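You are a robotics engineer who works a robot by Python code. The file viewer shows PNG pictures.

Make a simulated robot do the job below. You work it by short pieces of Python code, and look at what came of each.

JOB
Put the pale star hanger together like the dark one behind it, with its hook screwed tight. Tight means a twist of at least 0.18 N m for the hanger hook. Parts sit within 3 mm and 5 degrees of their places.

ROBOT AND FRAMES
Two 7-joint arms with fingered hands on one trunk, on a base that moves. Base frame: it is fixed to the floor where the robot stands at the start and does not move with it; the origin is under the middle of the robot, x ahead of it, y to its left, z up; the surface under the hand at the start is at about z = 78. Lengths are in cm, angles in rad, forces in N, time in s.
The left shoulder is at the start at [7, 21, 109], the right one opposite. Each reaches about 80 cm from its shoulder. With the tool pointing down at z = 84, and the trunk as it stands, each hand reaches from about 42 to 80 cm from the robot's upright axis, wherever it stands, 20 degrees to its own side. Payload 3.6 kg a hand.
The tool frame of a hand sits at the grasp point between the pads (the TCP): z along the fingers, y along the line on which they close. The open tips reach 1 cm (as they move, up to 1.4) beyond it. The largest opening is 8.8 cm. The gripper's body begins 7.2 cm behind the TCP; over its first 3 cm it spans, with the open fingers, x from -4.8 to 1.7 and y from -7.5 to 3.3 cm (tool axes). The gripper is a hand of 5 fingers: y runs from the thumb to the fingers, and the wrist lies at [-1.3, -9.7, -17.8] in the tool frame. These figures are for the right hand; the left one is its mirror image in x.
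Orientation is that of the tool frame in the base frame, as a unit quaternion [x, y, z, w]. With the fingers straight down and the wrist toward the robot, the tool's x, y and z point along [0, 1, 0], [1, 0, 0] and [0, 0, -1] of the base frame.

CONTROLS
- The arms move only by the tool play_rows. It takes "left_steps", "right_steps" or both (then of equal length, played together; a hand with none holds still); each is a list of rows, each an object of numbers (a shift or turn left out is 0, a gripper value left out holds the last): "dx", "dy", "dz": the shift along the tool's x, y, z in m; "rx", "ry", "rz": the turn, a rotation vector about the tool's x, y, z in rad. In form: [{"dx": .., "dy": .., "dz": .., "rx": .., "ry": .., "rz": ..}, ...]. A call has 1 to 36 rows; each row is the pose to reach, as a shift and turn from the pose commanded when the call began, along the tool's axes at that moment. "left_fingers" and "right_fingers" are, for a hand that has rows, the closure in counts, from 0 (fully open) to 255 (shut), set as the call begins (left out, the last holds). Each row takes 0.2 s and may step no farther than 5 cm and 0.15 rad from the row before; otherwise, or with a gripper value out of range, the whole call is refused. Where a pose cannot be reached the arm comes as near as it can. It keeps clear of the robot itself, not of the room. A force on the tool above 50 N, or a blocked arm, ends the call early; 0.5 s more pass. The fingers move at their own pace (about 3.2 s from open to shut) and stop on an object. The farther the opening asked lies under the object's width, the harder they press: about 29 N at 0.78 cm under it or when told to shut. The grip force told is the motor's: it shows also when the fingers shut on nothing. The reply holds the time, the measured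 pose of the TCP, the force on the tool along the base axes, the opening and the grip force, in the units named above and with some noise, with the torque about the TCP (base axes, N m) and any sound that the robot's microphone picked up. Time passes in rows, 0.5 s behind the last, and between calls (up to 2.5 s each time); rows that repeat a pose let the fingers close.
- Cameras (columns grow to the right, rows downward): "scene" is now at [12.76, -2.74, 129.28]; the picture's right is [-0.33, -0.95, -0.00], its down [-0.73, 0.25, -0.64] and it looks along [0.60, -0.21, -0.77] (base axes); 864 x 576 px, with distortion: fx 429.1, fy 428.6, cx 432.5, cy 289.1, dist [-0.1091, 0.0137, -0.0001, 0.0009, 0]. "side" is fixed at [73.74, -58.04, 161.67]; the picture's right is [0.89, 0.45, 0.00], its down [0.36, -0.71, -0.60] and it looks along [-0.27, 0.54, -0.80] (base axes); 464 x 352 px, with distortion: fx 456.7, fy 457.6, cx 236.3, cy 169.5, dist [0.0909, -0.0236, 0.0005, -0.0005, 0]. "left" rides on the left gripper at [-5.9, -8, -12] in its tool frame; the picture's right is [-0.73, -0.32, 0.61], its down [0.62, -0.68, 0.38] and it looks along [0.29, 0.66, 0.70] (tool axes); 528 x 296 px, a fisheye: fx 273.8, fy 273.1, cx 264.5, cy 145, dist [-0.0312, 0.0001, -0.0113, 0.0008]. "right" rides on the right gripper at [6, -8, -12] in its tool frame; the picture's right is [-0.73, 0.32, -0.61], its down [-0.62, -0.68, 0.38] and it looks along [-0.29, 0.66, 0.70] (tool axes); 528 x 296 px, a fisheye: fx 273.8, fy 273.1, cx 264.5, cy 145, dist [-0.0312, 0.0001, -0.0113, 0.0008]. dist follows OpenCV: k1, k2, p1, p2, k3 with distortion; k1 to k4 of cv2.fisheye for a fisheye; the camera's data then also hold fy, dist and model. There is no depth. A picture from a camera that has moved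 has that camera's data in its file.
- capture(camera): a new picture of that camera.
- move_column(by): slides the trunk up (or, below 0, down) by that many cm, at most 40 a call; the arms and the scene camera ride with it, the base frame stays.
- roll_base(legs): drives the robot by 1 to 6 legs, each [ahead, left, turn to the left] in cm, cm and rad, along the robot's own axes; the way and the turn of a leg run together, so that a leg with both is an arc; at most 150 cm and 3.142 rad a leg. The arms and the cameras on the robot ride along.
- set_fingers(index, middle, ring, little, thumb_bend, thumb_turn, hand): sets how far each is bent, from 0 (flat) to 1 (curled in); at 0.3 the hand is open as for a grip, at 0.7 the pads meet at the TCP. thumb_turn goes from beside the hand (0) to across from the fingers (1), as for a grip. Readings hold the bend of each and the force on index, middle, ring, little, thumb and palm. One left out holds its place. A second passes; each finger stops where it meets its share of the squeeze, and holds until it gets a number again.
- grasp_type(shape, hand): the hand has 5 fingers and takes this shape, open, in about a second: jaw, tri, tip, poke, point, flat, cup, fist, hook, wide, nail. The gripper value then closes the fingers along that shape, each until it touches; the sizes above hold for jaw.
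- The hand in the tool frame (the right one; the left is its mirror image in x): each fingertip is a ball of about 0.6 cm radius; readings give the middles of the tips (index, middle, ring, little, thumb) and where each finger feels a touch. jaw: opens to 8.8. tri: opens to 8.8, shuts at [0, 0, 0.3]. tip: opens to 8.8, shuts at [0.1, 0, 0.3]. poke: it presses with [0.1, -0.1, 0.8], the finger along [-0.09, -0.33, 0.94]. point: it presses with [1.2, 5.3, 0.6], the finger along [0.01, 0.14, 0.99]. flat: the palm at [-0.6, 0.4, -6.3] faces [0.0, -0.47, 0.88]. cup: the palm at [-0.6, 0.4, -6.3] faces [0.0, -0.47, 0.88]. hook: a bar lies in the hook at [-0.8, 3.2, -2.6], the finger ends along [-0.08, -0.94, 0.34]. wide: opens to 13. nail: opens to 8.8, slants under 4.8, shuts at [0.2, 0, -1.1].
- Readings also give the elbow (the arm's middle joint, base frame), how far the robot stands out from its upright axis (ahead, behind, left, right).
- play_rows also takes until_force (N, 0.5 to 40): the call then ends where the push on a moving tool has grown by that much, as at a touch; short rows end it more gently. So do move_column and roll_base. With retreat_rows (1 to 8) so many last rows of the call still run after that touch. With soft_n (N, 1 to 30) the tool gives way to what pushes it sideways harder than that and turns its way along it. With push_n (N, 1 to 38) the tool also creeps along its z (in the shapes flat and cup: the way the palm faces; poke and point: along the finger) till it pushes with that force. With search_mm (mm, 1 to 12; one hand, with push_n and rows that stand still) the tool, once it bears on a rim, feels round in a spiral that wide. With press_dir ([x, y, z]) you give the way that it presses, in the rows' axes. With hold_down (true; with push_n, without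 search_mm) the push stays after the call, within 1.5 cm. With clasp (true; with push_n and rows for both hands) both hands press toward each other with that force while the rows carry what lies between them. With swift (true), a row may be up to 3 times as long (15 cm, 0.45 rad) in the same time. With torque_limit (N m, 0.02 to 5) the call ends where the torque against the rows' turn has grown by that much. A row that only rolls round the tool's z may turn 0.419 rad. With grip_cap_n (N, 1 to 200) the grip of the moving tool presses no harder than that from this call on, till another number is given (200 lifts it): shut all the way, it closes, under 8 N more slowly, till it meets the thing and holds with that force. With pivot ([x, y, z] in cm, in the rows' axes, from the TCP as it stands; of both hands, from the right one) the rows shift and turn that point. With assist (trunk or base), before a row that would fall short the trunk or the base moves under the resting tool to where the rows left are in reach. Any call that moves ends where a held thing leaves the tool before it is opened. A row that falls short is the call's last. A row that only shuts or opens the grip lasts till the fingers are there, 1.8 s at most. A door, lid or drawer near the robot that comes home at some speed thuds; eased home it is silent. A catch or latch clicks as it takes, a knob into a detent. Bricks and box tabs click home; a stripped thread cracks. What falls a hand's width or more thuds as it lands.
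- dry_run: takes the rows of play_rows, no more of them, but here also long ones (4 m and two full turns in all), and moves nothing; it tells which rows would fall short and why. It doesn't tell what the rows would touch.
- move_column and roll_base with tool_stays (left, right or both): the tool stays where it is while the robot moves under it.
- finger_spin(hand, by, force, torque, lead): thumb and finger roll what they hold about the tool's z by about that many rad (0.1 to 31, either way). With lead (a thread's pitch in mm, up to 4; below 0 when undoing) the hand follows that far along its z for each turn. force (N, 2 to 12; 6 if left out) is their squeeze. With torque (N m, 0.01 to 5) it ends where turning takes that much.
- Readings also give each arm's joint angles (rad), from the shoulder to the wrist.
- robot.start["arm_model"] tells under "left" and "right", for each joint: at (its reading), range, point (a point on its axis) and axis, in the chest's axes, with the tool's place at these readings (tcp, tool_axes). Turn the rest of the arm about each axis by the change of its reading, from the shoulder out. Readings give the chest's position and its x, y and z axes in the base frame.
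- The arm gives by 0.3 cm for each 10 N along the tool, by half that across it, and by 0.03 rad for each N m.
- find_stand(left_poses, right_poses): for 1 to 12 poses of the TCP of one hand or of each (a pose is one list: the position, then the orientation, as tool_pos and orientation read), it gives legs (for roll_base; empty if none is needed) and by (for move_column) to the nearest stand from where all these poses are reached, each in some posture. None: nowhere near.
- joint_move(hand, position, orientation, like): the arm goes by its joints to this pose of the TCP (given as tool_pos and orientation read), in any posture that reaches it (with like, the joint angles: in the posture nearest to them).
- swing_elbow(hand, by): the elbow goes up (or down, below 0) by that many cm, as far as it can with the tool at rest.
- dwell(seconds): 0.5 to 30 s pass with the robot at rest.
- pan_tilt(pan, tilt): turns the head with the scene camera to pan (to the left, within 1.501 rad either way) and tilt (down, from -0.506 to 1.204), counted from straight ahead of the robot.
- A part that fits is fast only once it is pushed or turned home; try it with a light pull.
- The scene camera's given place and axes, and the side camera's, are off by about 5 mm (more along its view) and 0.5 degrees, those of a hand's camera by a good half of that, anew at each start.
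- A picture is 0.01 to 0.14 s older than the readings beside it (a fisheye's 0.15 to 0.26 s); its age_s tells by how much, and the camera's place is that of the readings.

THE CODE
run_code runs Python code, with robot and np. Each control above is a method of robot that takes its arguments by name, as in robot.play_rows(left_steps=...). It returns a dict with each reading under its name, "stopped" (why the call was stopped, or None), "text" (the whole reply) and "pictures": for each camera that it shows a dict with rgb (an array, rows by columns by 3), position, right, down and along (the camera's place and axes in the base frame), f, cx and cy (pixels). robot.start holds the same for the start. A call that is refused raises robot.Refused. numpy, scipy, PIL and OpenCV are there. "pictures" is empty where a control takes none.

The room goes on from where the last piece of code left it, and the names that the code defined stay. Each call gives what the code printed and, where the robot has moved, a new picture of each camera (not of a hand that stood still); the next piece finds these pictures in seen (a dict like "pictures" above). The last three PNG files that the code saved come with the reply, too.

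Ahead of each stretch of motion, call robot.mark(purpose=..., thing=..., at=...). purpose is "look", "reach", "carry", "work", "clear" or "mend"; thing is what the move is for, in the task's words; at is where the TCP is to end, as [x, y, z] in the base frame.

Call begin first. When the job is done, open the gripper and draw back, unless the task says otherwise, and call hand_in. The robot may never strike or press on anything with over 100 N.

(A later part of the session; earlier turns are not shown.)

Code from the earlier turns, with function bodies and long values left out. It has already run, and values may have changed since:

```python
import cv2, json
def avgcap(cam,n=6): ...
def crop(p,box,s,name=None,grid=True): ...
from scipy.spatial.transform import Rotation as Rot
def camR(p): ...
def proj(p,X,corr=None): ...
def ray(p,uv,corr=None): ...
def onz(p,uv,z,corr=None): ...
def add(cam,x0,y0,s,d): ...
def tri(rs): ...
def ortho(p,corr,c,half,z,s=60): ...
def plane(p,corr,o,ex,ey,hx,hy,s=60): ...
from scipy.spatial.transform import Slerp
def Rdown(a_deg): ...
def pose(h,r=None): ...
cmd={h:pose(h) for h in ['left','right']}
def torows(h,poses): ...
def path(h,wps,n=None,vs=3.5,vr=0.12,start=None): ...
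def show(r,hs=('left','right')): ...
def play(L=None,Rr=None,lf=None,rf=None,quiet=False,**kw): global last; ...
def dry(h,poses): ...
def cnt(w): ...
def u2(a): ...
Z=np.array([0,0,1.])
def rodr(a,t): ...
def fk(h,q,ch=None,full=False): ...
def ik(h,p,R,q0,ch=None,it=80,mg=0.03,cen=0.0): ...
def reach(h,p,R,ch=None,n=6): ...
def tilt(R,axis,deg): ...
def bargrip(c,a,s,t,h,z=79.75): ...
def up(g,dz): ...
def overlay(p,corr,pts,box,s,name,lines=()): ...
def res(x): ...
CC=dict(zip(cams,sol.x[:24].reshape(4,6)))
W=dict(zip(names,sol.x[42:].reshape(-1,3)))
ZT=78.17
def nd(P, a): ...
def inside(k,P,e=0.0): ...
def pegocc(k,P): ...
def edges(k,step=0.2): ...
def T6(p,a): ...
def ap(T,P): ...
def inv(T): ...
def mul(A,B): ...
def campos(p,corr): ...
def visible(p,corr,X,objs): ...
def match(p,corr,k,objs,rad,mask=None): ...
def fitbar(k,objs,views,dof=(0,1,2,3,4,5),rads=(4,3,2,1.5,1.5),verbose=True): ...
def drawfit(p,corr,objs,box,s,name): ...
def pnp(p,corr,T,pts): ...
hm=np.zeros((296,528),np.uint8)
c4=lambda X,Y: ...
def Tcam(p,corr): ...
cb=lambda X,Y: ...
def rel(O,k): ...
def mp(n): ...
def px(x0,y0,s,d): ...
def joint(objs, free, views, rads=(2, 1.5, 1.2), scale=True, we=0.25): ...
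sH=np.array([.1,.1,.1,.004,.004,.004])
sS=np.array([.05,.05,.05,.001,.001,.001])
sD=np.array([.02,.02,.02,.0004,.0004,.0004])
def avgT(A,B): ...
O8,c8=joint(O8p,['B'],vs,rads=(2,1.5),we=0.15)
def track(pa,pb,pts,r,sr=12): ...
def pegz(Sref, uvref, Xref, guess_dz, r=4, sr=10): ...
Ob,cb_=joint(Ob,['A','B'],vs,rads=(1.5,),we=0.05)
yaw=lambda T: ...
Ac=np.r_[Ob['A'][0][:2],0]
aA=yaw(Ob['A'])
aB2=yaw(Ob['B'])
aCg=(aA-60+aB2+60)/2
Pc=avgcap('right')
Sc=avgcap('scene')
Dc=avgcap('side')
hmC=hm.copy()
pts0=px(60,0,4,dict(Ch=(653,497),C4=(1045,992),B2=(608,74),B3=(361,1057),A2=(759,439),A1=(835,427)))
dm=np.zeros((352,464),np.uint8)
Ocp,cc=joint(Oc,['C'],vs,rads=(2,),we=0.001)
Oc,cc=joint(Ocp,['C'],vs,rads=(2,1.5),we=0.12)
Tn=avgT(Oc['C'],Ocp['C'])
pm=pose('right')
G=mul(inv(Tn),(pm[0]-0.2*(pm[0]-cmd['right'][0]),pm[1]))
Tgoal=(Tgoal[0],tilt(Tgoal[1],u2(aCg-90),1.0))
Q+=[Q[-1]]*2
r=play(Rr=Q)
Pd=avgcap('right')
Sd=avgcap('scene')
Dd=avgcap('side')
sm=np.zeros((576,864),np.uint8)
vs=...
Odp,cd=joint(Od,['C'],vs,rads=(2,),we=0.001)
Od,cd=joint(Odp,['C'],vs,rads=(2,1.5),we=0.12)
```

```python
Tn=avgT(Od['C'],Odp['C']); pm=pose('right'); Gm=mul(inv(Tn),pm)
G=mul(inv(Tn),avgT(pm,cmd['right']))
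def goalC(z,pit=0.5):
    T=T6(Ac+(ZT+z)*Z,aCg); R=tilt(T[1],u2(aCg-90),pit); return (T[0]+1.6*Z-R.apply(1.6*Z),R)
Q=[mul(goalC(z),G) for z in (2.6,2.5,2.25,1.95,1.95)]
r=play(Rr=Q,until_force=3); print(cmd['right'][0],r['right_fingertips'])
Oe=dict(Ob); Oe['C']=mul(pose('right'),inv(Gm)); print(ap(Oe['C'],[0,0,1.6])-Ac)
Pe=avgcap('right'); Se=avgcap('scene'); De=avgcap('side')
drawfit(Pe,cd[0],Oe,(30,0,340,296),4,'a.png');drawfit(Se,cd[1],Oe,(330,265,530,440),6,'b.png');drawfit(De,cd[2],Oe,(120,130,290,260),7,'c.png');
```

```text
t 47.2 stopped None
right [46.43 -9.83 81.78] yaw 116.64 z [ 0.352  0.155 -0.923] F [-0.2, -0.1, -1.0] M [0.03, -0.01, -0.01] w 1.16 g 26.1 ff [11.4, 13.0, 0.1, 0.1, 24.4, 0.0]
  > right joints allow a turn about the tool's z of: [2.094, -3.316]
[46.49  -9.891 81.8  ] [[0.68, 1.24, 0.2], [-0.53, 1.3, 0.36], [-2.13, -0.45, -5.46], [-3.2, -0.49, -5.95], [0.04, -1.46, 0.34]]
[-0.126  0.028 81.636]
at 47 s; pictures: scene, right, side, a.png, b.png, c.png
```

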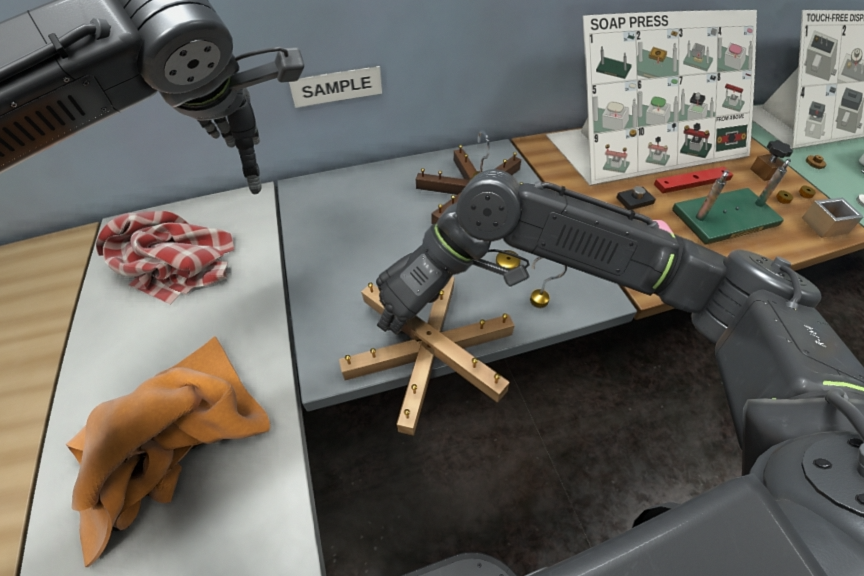

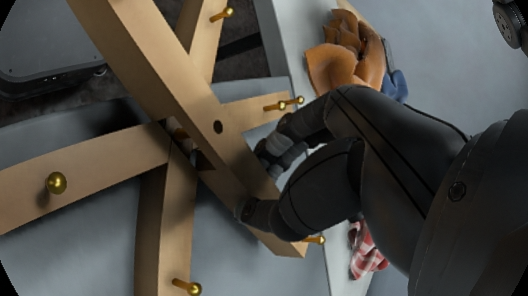

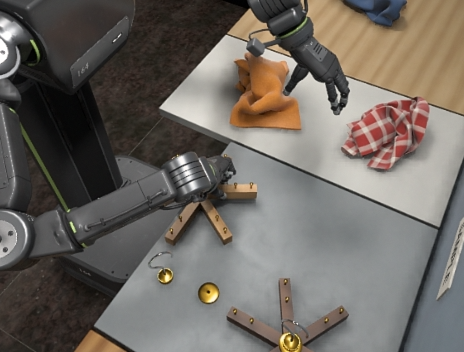

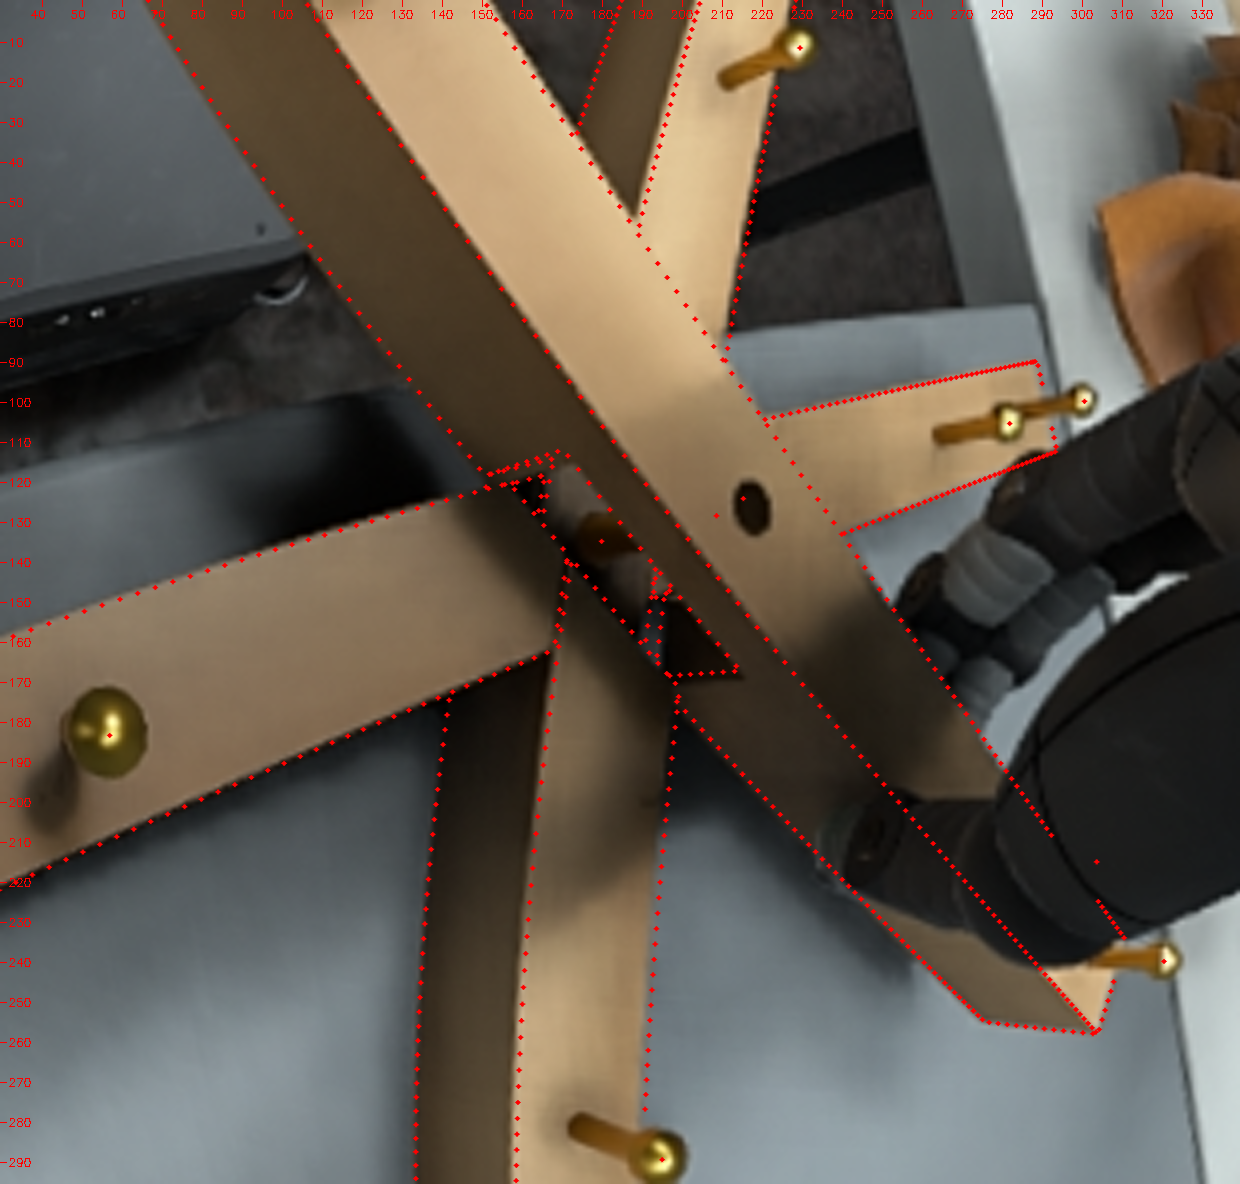

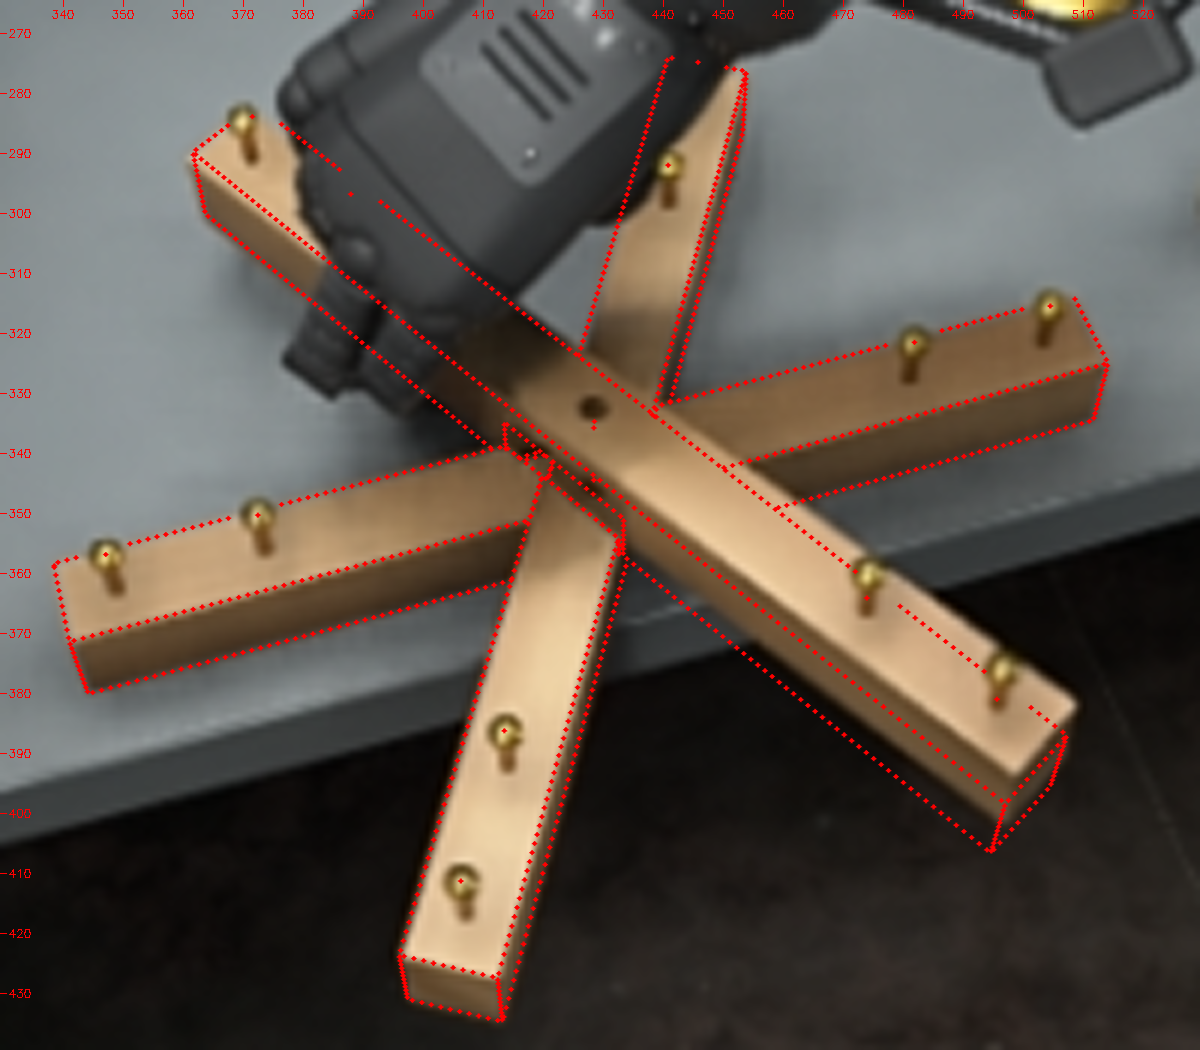

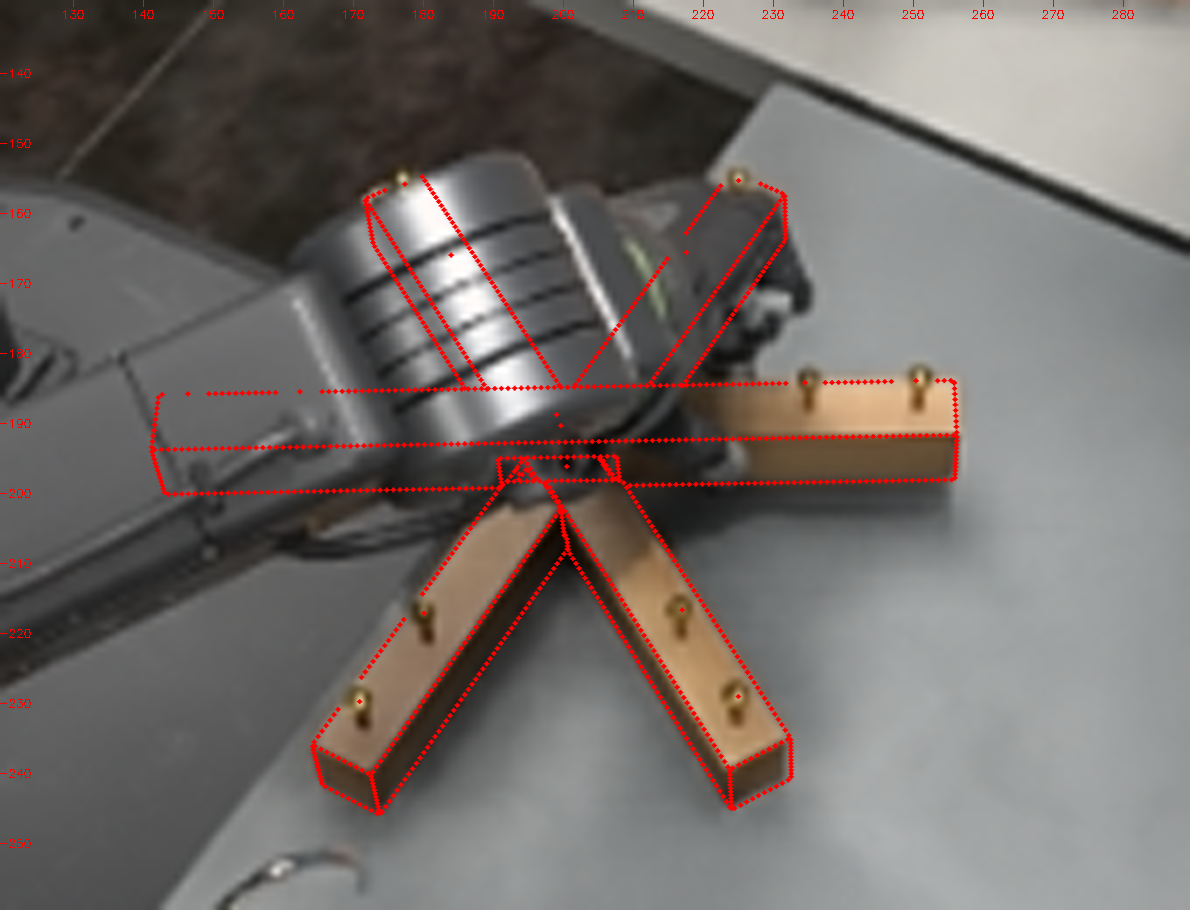

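```python
vs=[dict(p=Pe,corr=cd[0],mask=hmC,sig=sH*1.5,pts=px(30,0,4,dict(Ch=(752,508),C4=(1163,960),B2=(796,45),B3=(659,1157),A2=(1008,422),A1=(1083,399),A3=(107,733)))),
    dict(p=Se,corr=cd[1],sig=sS*.3,mask=sm,rad=1.5,pts=px(330,265,6,dict(A1=(106,556),A2=(258,515),A3=(914,343),A4=(1050,306),B1=(462,883),B2=(505,732),Ch=(593,408),C2=(868,574),C1=(1003,668),C4=(243,120)))),
    dict(p=De,corr=CC['side'],sig=sD,mask=dm,rad=1.2,pts=px(120,130,7,dict(A3=(422,614),A4=(358,700),B3=(680,608),B4=(736,695),C3=(808,381),C4=(920,379))))]
Oep,ce=joint(Oe,['C','A','B'],vs,rads=(2,),we=0.03); rel(Oep,'C'); rel(Oep,'B')
for v,c in zip(vs,ce): v['corr']=c
Oe,ce=joint(Oep,['C','A','B'],vs,rads=(2,1.5),we=0.12); rel(Oe,'C'); st=ap(Oe['A'],[0,0,3.82]); print(ap(Oe['C'],[0,0,1.6])-st,st-Ac)
vsE=vs
```

```text
scale [-0.001  0.003]
dcorr [ 0.084  0.051  0.009  0.004 -0.004  0.005] {'Ch': [0.5, 0.3], 'C4': [-0.1, -0.2], 'B2': [-0.0, 0.0], 'B3': [0.0, -0.0], 'A2': [-0.0, -0.1], 'A1': [0.0, 0.1], 'A3': [-0.2, -0.0]}
dcorr [ 0.002  0.002 -0.002 -0.     0.     0.   ] {'A1': [-0.1, -0.0], 'A2': [-0.1, 0.2], 'A3': [-0.0, -0.1], 'A4': [-0.1, -0.1], 'B1': [-0.0, -0.1], 'B2': [0.0, 0.0], 'Ch': [0.1, 0.3], 'C2': [0.3, 0.0], 'C1': [-0.0, 0.4], 'C4': [0.2, -0.1]}
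dcorr [ 0.004  0.002  0.001 -0.     0.    -0.   ] {'A3': [0.1, -0.3], 'A4': [0.1, 0.1], 'B3': [-0.1, 0.1], 'B4': [-0.0, 0.0], 'C3': [0.1, -0.0], 'C4': [-0.1, 0.0]}
rel C [-0.074 -0.009  2.074] [-59.221   1.148  -0.683]
rel B [ 0.014 -0.013  0.01 ] [-120.723   -0.037    0.186]
scale [ 0.002 -0.008]
dcorr [-0.01   0.035  0.001  0.003  0.001  0.001] {'Ch': [0.4, 0.3], 'C4': [-0.1, -0.1], 'B2': [-0.1, 0.0], 'B3': [-0.1, -0.1], 'A2': [-0.0, -0.0], 'A1': [0.1, 0.1], 'A3': [-0.4, -0.1]}
dcorr [ 0.     0.    -0.001  0.     0.     0.   ] {'A1': [-0.1, -0.0], 'A2': [-0.1, 0.2], 'A3': [-0.0, -0.1], 'A4': [-0.1, -0.0], 'B1': [0.1, -0.1], 'B2': [0.1, 0.0], 'Ch': [0.1, 0.2], 'C2': [0.2, 0.0], 'C1': [-0.0, 0.4], 'C4': [0.1, -0.0]}
dcorr [ 0.001  0.     0.    -0.     0.     0.   ] {'A3': [0.1, -0.2], 'A4': [0.1, 0.2], 'B3': [-0.0, 0.1], 'B4': [0.0, 0.0], 'C3': [0.1, -0.1], 'C4': [-0.1, 0.0]}
rel C [-0.109 -0.026  2.086] [-59.296   1.246  -1.535]
[ 0.032 -0.055 -0.136] [-0.035  0.006 81.995]
at 47 s; pictures: none, as the robot has not moved
```

```python
XC1=ap(Oe['C'],mp('C1')); uC1=vsE[1]['pts']['C1']; ze=pose('right')[0][2]
axC=u2(aCg-90); c0=cmd['right']; R1=tilt(tilt(c0[1],axC,2.0),Z,-0.5); b=c0[0]+[0.05,-0.05,0]
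for zs in [(0.05,0.25,0.5),(0.75,1.0,1.25),(1.5,1.75,1.9)]:
    r=play(Rr=[(b-dz*Z,R1) for dz in zs],until_force=3)
    dzh=pose('right')[0][2]-ze; dzp,lat=pegz(Se,uC1,XC1,dzh,sr=16); print('hand',dzh,'peg',dzp,'lat px',lat,pose('right')[0]-cmd['right'][0])
    if r['stopped'] or dzp-dzh>0.6: break
```

```text
t 48.5 stopped None
right [46.43 -9.88 81.19] yaw 116.24 z [ 0.382  0.166 -0.909] F [0.5, -0.9, 0.1] M [0.01, -0.03, -0.02] w 1.15 g 25.9 ff [12.1, 12.2, 0.0, 0.1, 23.9, 0.0]
  > right joints allow a turn about the tool's z of: [2.618, -3.491]
hand -0.5900000000000034 peg -1.9686581148647824 lat px -4.179501118414797 [-0.11   0.061 -0.11 ]
t 49.7 stopped None
right [46.49 -9.9  80.74] yaw 116.25 z [ 0.384  0.169 -0.908] F [-1.7, -0.4, -0.1] M [0.0, -0.01, 0.01] w 1.17 g 26.4 ff [10.5, 14.3, 0.0, 0.1, 25.3, 0.0]
  > right joints allow a turn about the tool's z of: [2.618, -3.491]
hand -1.0400000000000063 peg -1.6552886451154463 lat px -2.1792566920978524 [-0.05   0.041  0.19 ]
t 51.0 stopped stopped in row 3 (right hand): the force on the tool changed by as much as was asked; the commanded pose now lies on the row's line, as far along as the tool got
right [46.45 -9.92 80.24] yaw 116.25 z [ 0.384  0.169 -0.908] F [0.5, -1.0, -1.3] M [0.05, -0.04, 0.02] w 1.16 g 26.1 ff [11.2, 14.0, 0.1, 0.0, 25.5, 0.0]
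  > right joints allow a turn about the tool's z of: [2.618, -3.491]
  > stopped in row 3 (right hand): the force on the tool changed by as much as was asked; the commanded pose now lies on the row's line, as far along as the tool got
hand -1.5400000000000063 peg -3.727598000958009 lat px -0.8408483811401933 [0. 0. 0.]
at 51 s; pictures: scene, right, side
```

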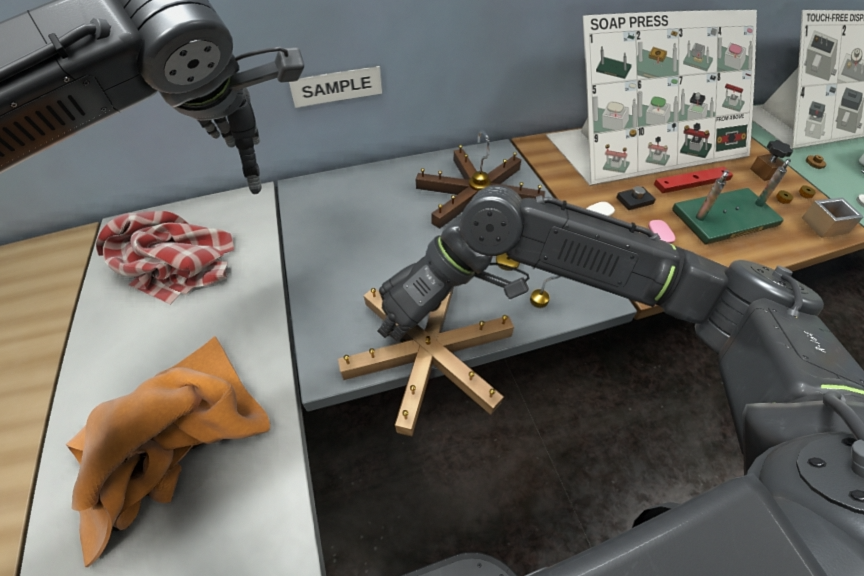

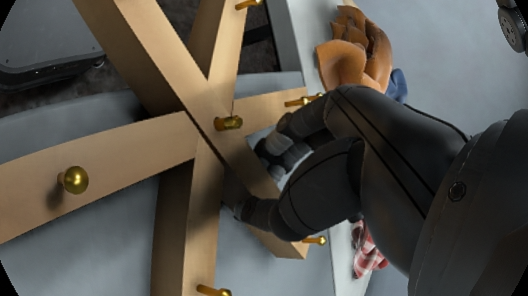

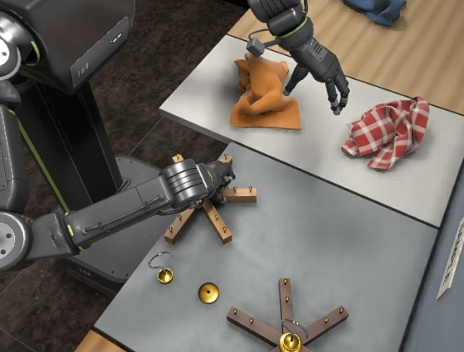

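```python
Pf=avgcap('right'); Sf=avgcap('scene'); Df=avgcap('side')
Of=dict(Oe); Of['C']=mul(pose('right'),inv(Gm)); rel(Of,'C')
drawfit(Pf,cd[0],Of,(30,0,340,296),4,'a.png');drawfit(Sf,cd[1],Of,(330,265,530,440),6,'b.png');drawfit(Df,cd[2],Of,(120,130,290,260),7,'c.png');
```

```text
rel C [-0.017 -0.006  0.138] [-60.763  -2.79   -0.346]
at 51 s; pictures: a.png, b.png, c.png
```

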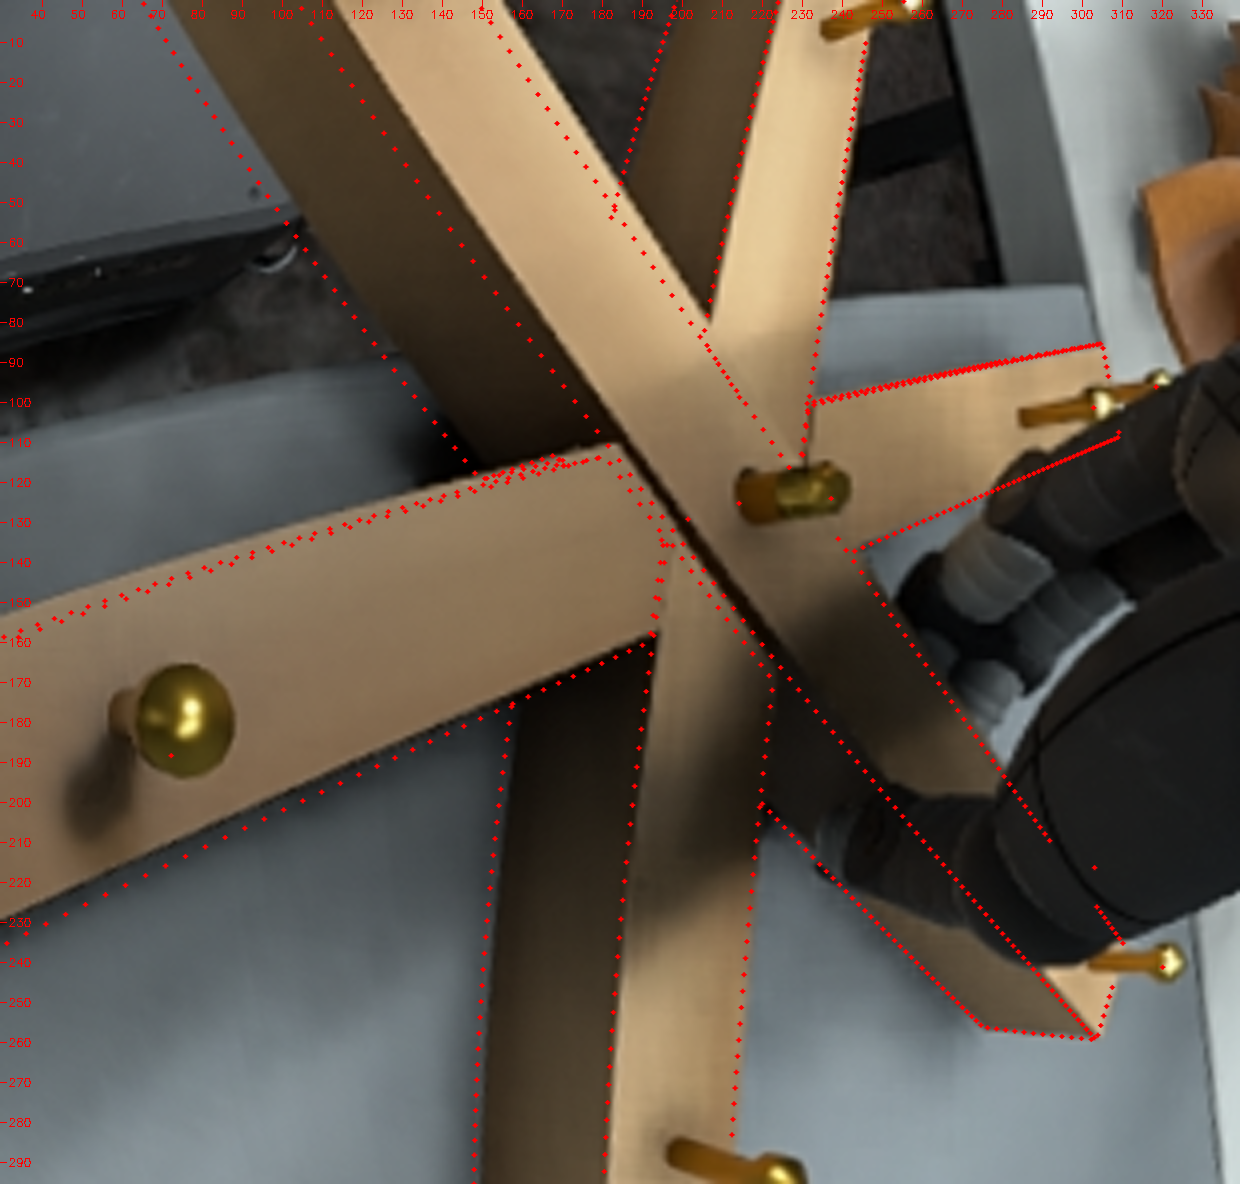

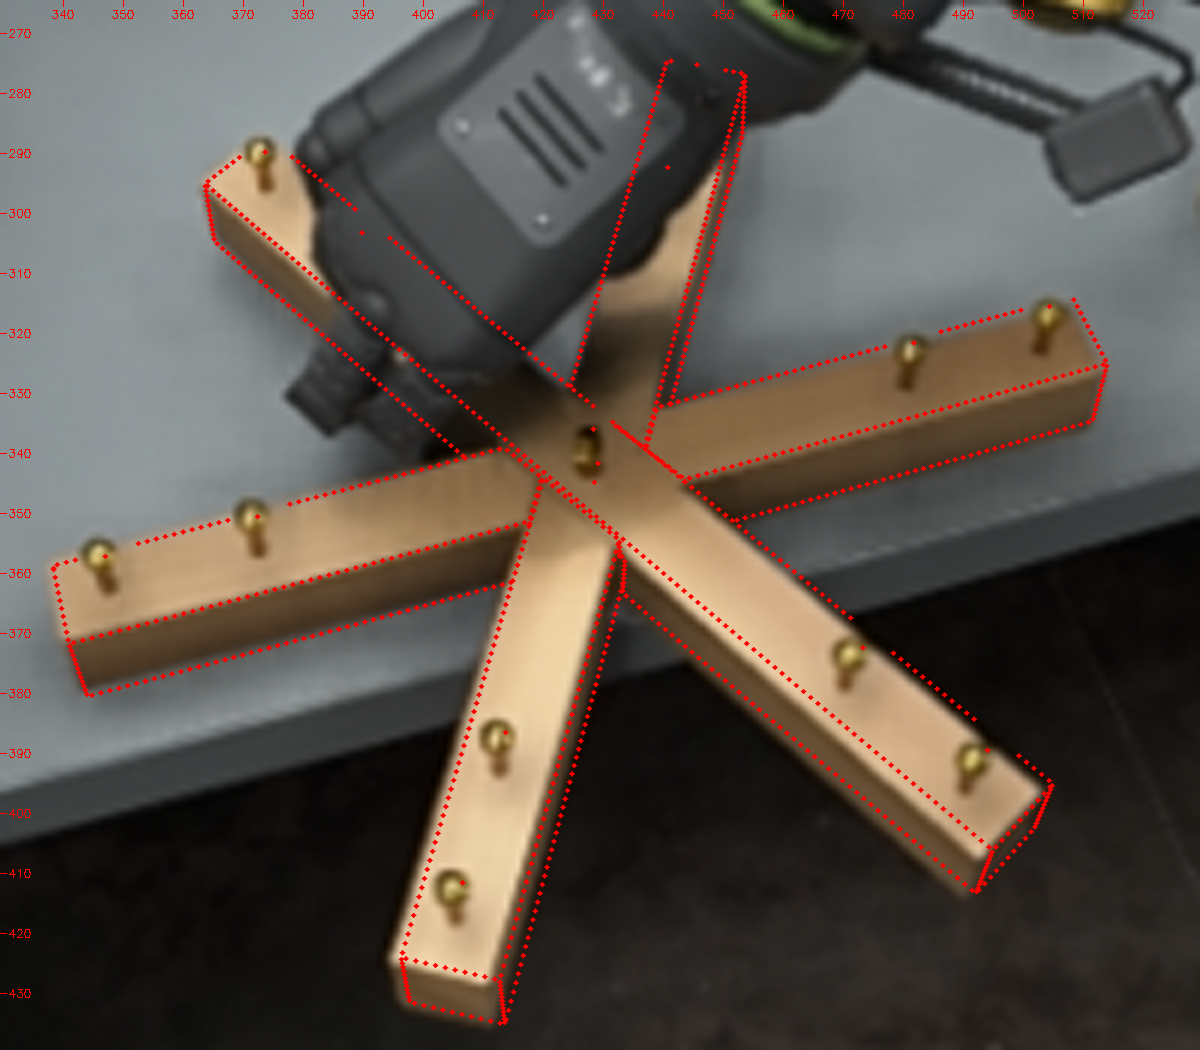

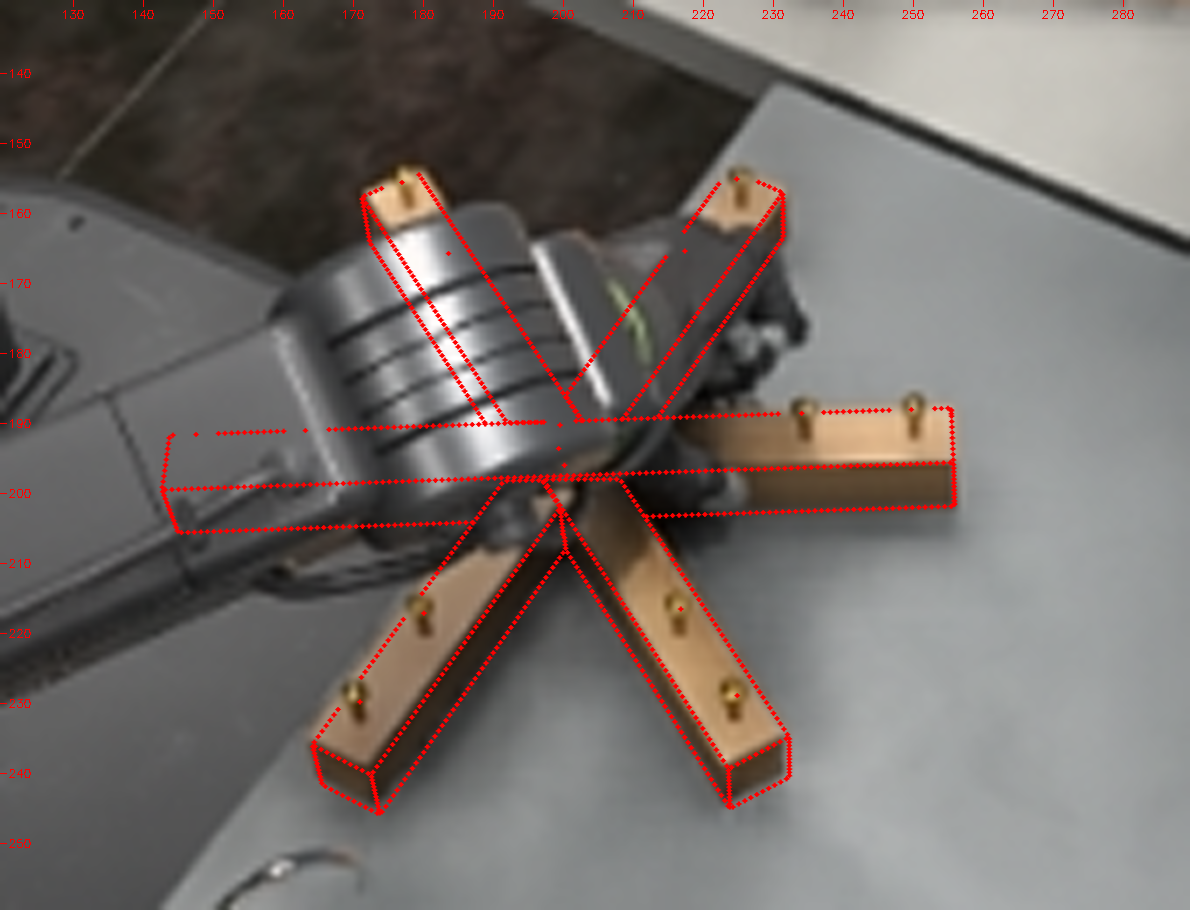

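```python
c0=cmd['right']; c1=(c0[0]-0.3*Z,tilt(c0[1],axC,-2.5))
r=play(Rr=path('right',[c1],n=2))
capc=np.r_[W['cap'][:2],0]; Rcap=Rdown(105)
Q=path('right',[(c1[0]+[0.4,0.2,5],c1[1]),(np.array([51.5,-20,87.]),Slerp([0,1],Rot.concatenate([c1[1],Rcap]))(0.7)),(capc+83.5*Z,Rcap)],vs=3.0); print(len(Q))
d=dry('right',Q+[(capc+78.5*Z,Rcap)])
if 'every row' in d['text']:
    robot.mark(purpose='clear',thing='top bar',at=list(map(float,c1[0]+5*Z)))
    r=play(Rr=[c1],rf=cnt(3.0))
    robot.mark(purpose='reach',thing='brass cap of the hanger',at=list(map(float,capc+79*Z)))
    r=play(Rr=Q,rf=cnt(3.4)); print(r['right_joint angles'],r['right_elbow'],cmd['right'][0])
    last=robot.grasp_type(shape='nail',hand='right'); print(last['right_fingertips'],last['right_bend'],last['right_tool_pos'])
```

```text
t 51.7 stopped None
right [46.52 -9.92 80.03] yaw 116.23 z [ 0.35   0.147 -0.925] F [0.1, 0.0, -0.2] M [0.0, -0.03, 0.03] w 1.17 g 25.5 ff [11.6, 13.9, 0.0, 0.0, 25.4, 0.0]
  > right joints allow a turn about the tool's z of: [2.443, -3.316]
12
every row is in reach
right fingertips at the last pose, as now bent (base frame): [[52.9, -28.8, 78.2], [54.2, -28.5, 78.2], [56.1, -29.7, 84.0], [57.0, -29.6, 84.4], [54.1, -31.2, 78.3]]
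t 53.6 stopped None
right [46.5  -9.93 80.04] yaw 116.22 z [ 0.349  0.145 -0.926] F [-0.1, -0.2, 0.5] M [-0.02, 0.08, 0.02] w 2.82 g 0.0 ff [0.1, 0.1, 0.0, 0.1, 0.0, 0.0]
  > right joints allow a turn about the tool's z of: [2.443, -3.316]
t 56.6 stopped None
right [ 53.84 -29.86  83.51] yaw 104.59 z [-0.001 -0.004 -1.   ] F [-0.2, -0.3, 0.6] M [-0.02, 0.02, 0.02] w 3.11 g 0.0 ff [0.0, 0.0, 0.1, 0.1, 0.0, 0.0]
  > right joints allow a turn about the tool's z of: [3.491, 0.0]
[1.541, 0.869, -1.785, 1.117, 2.311, -1.403, -1.717] [28.98, -42.52, 107.97] [ 53.925 -29.833  83.5  ]
[[0.04, 4.88, 0.22], [-0.73, -0.35, -3.78], [-2.11, -0.61, -4.65], [-3.06, -0.76, -5.18], [-0.09, -4.85, 0.24]] [0.31, 0.92, 0.95, 0.96, 0.34, 0.98] [53.83, -29.87, 83.5]
at 58 s; pictures: scene, right, side
```

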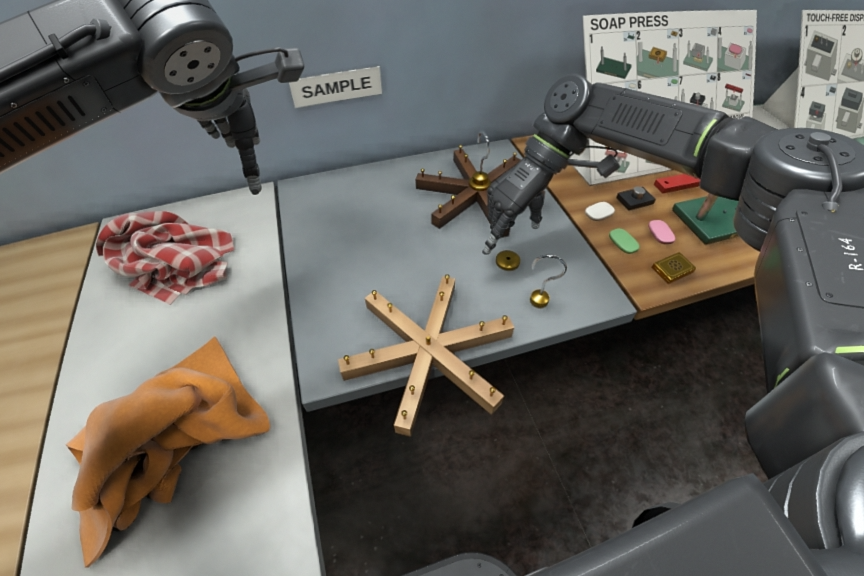

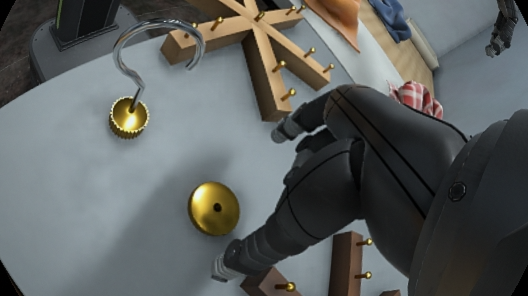

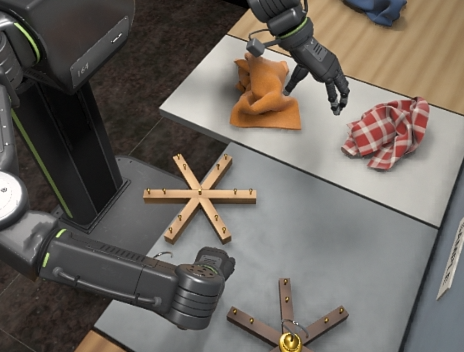

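```python
Pg=avgcap('right'); Sg=avgcap('scene'); Dg=avgcap('side')
Og={'A':T6(Ac+[-0.15,0.15,ZT],aA-0.3),'B':T6(Ac+[-0.15,0.15,ZT],aB2-0.3),'C':T6(Ac+[-0.15,0.15,ZT],aCg-0.3)}
drawfit(Sg,cd[1],Og,(330,265,530,440),6,'b.png');drawfit(Dg,cd[2],Og,(130,140,270,255),8,'c.png');
overlay(Pg,cd[0],[W[k] for k in ['cap','hk','hktip','S1','SW1','SW2']],(90,0,390,296),4,'a.png');
```

```text
at 58 s; pictures: b.png, c.png, a.png
```

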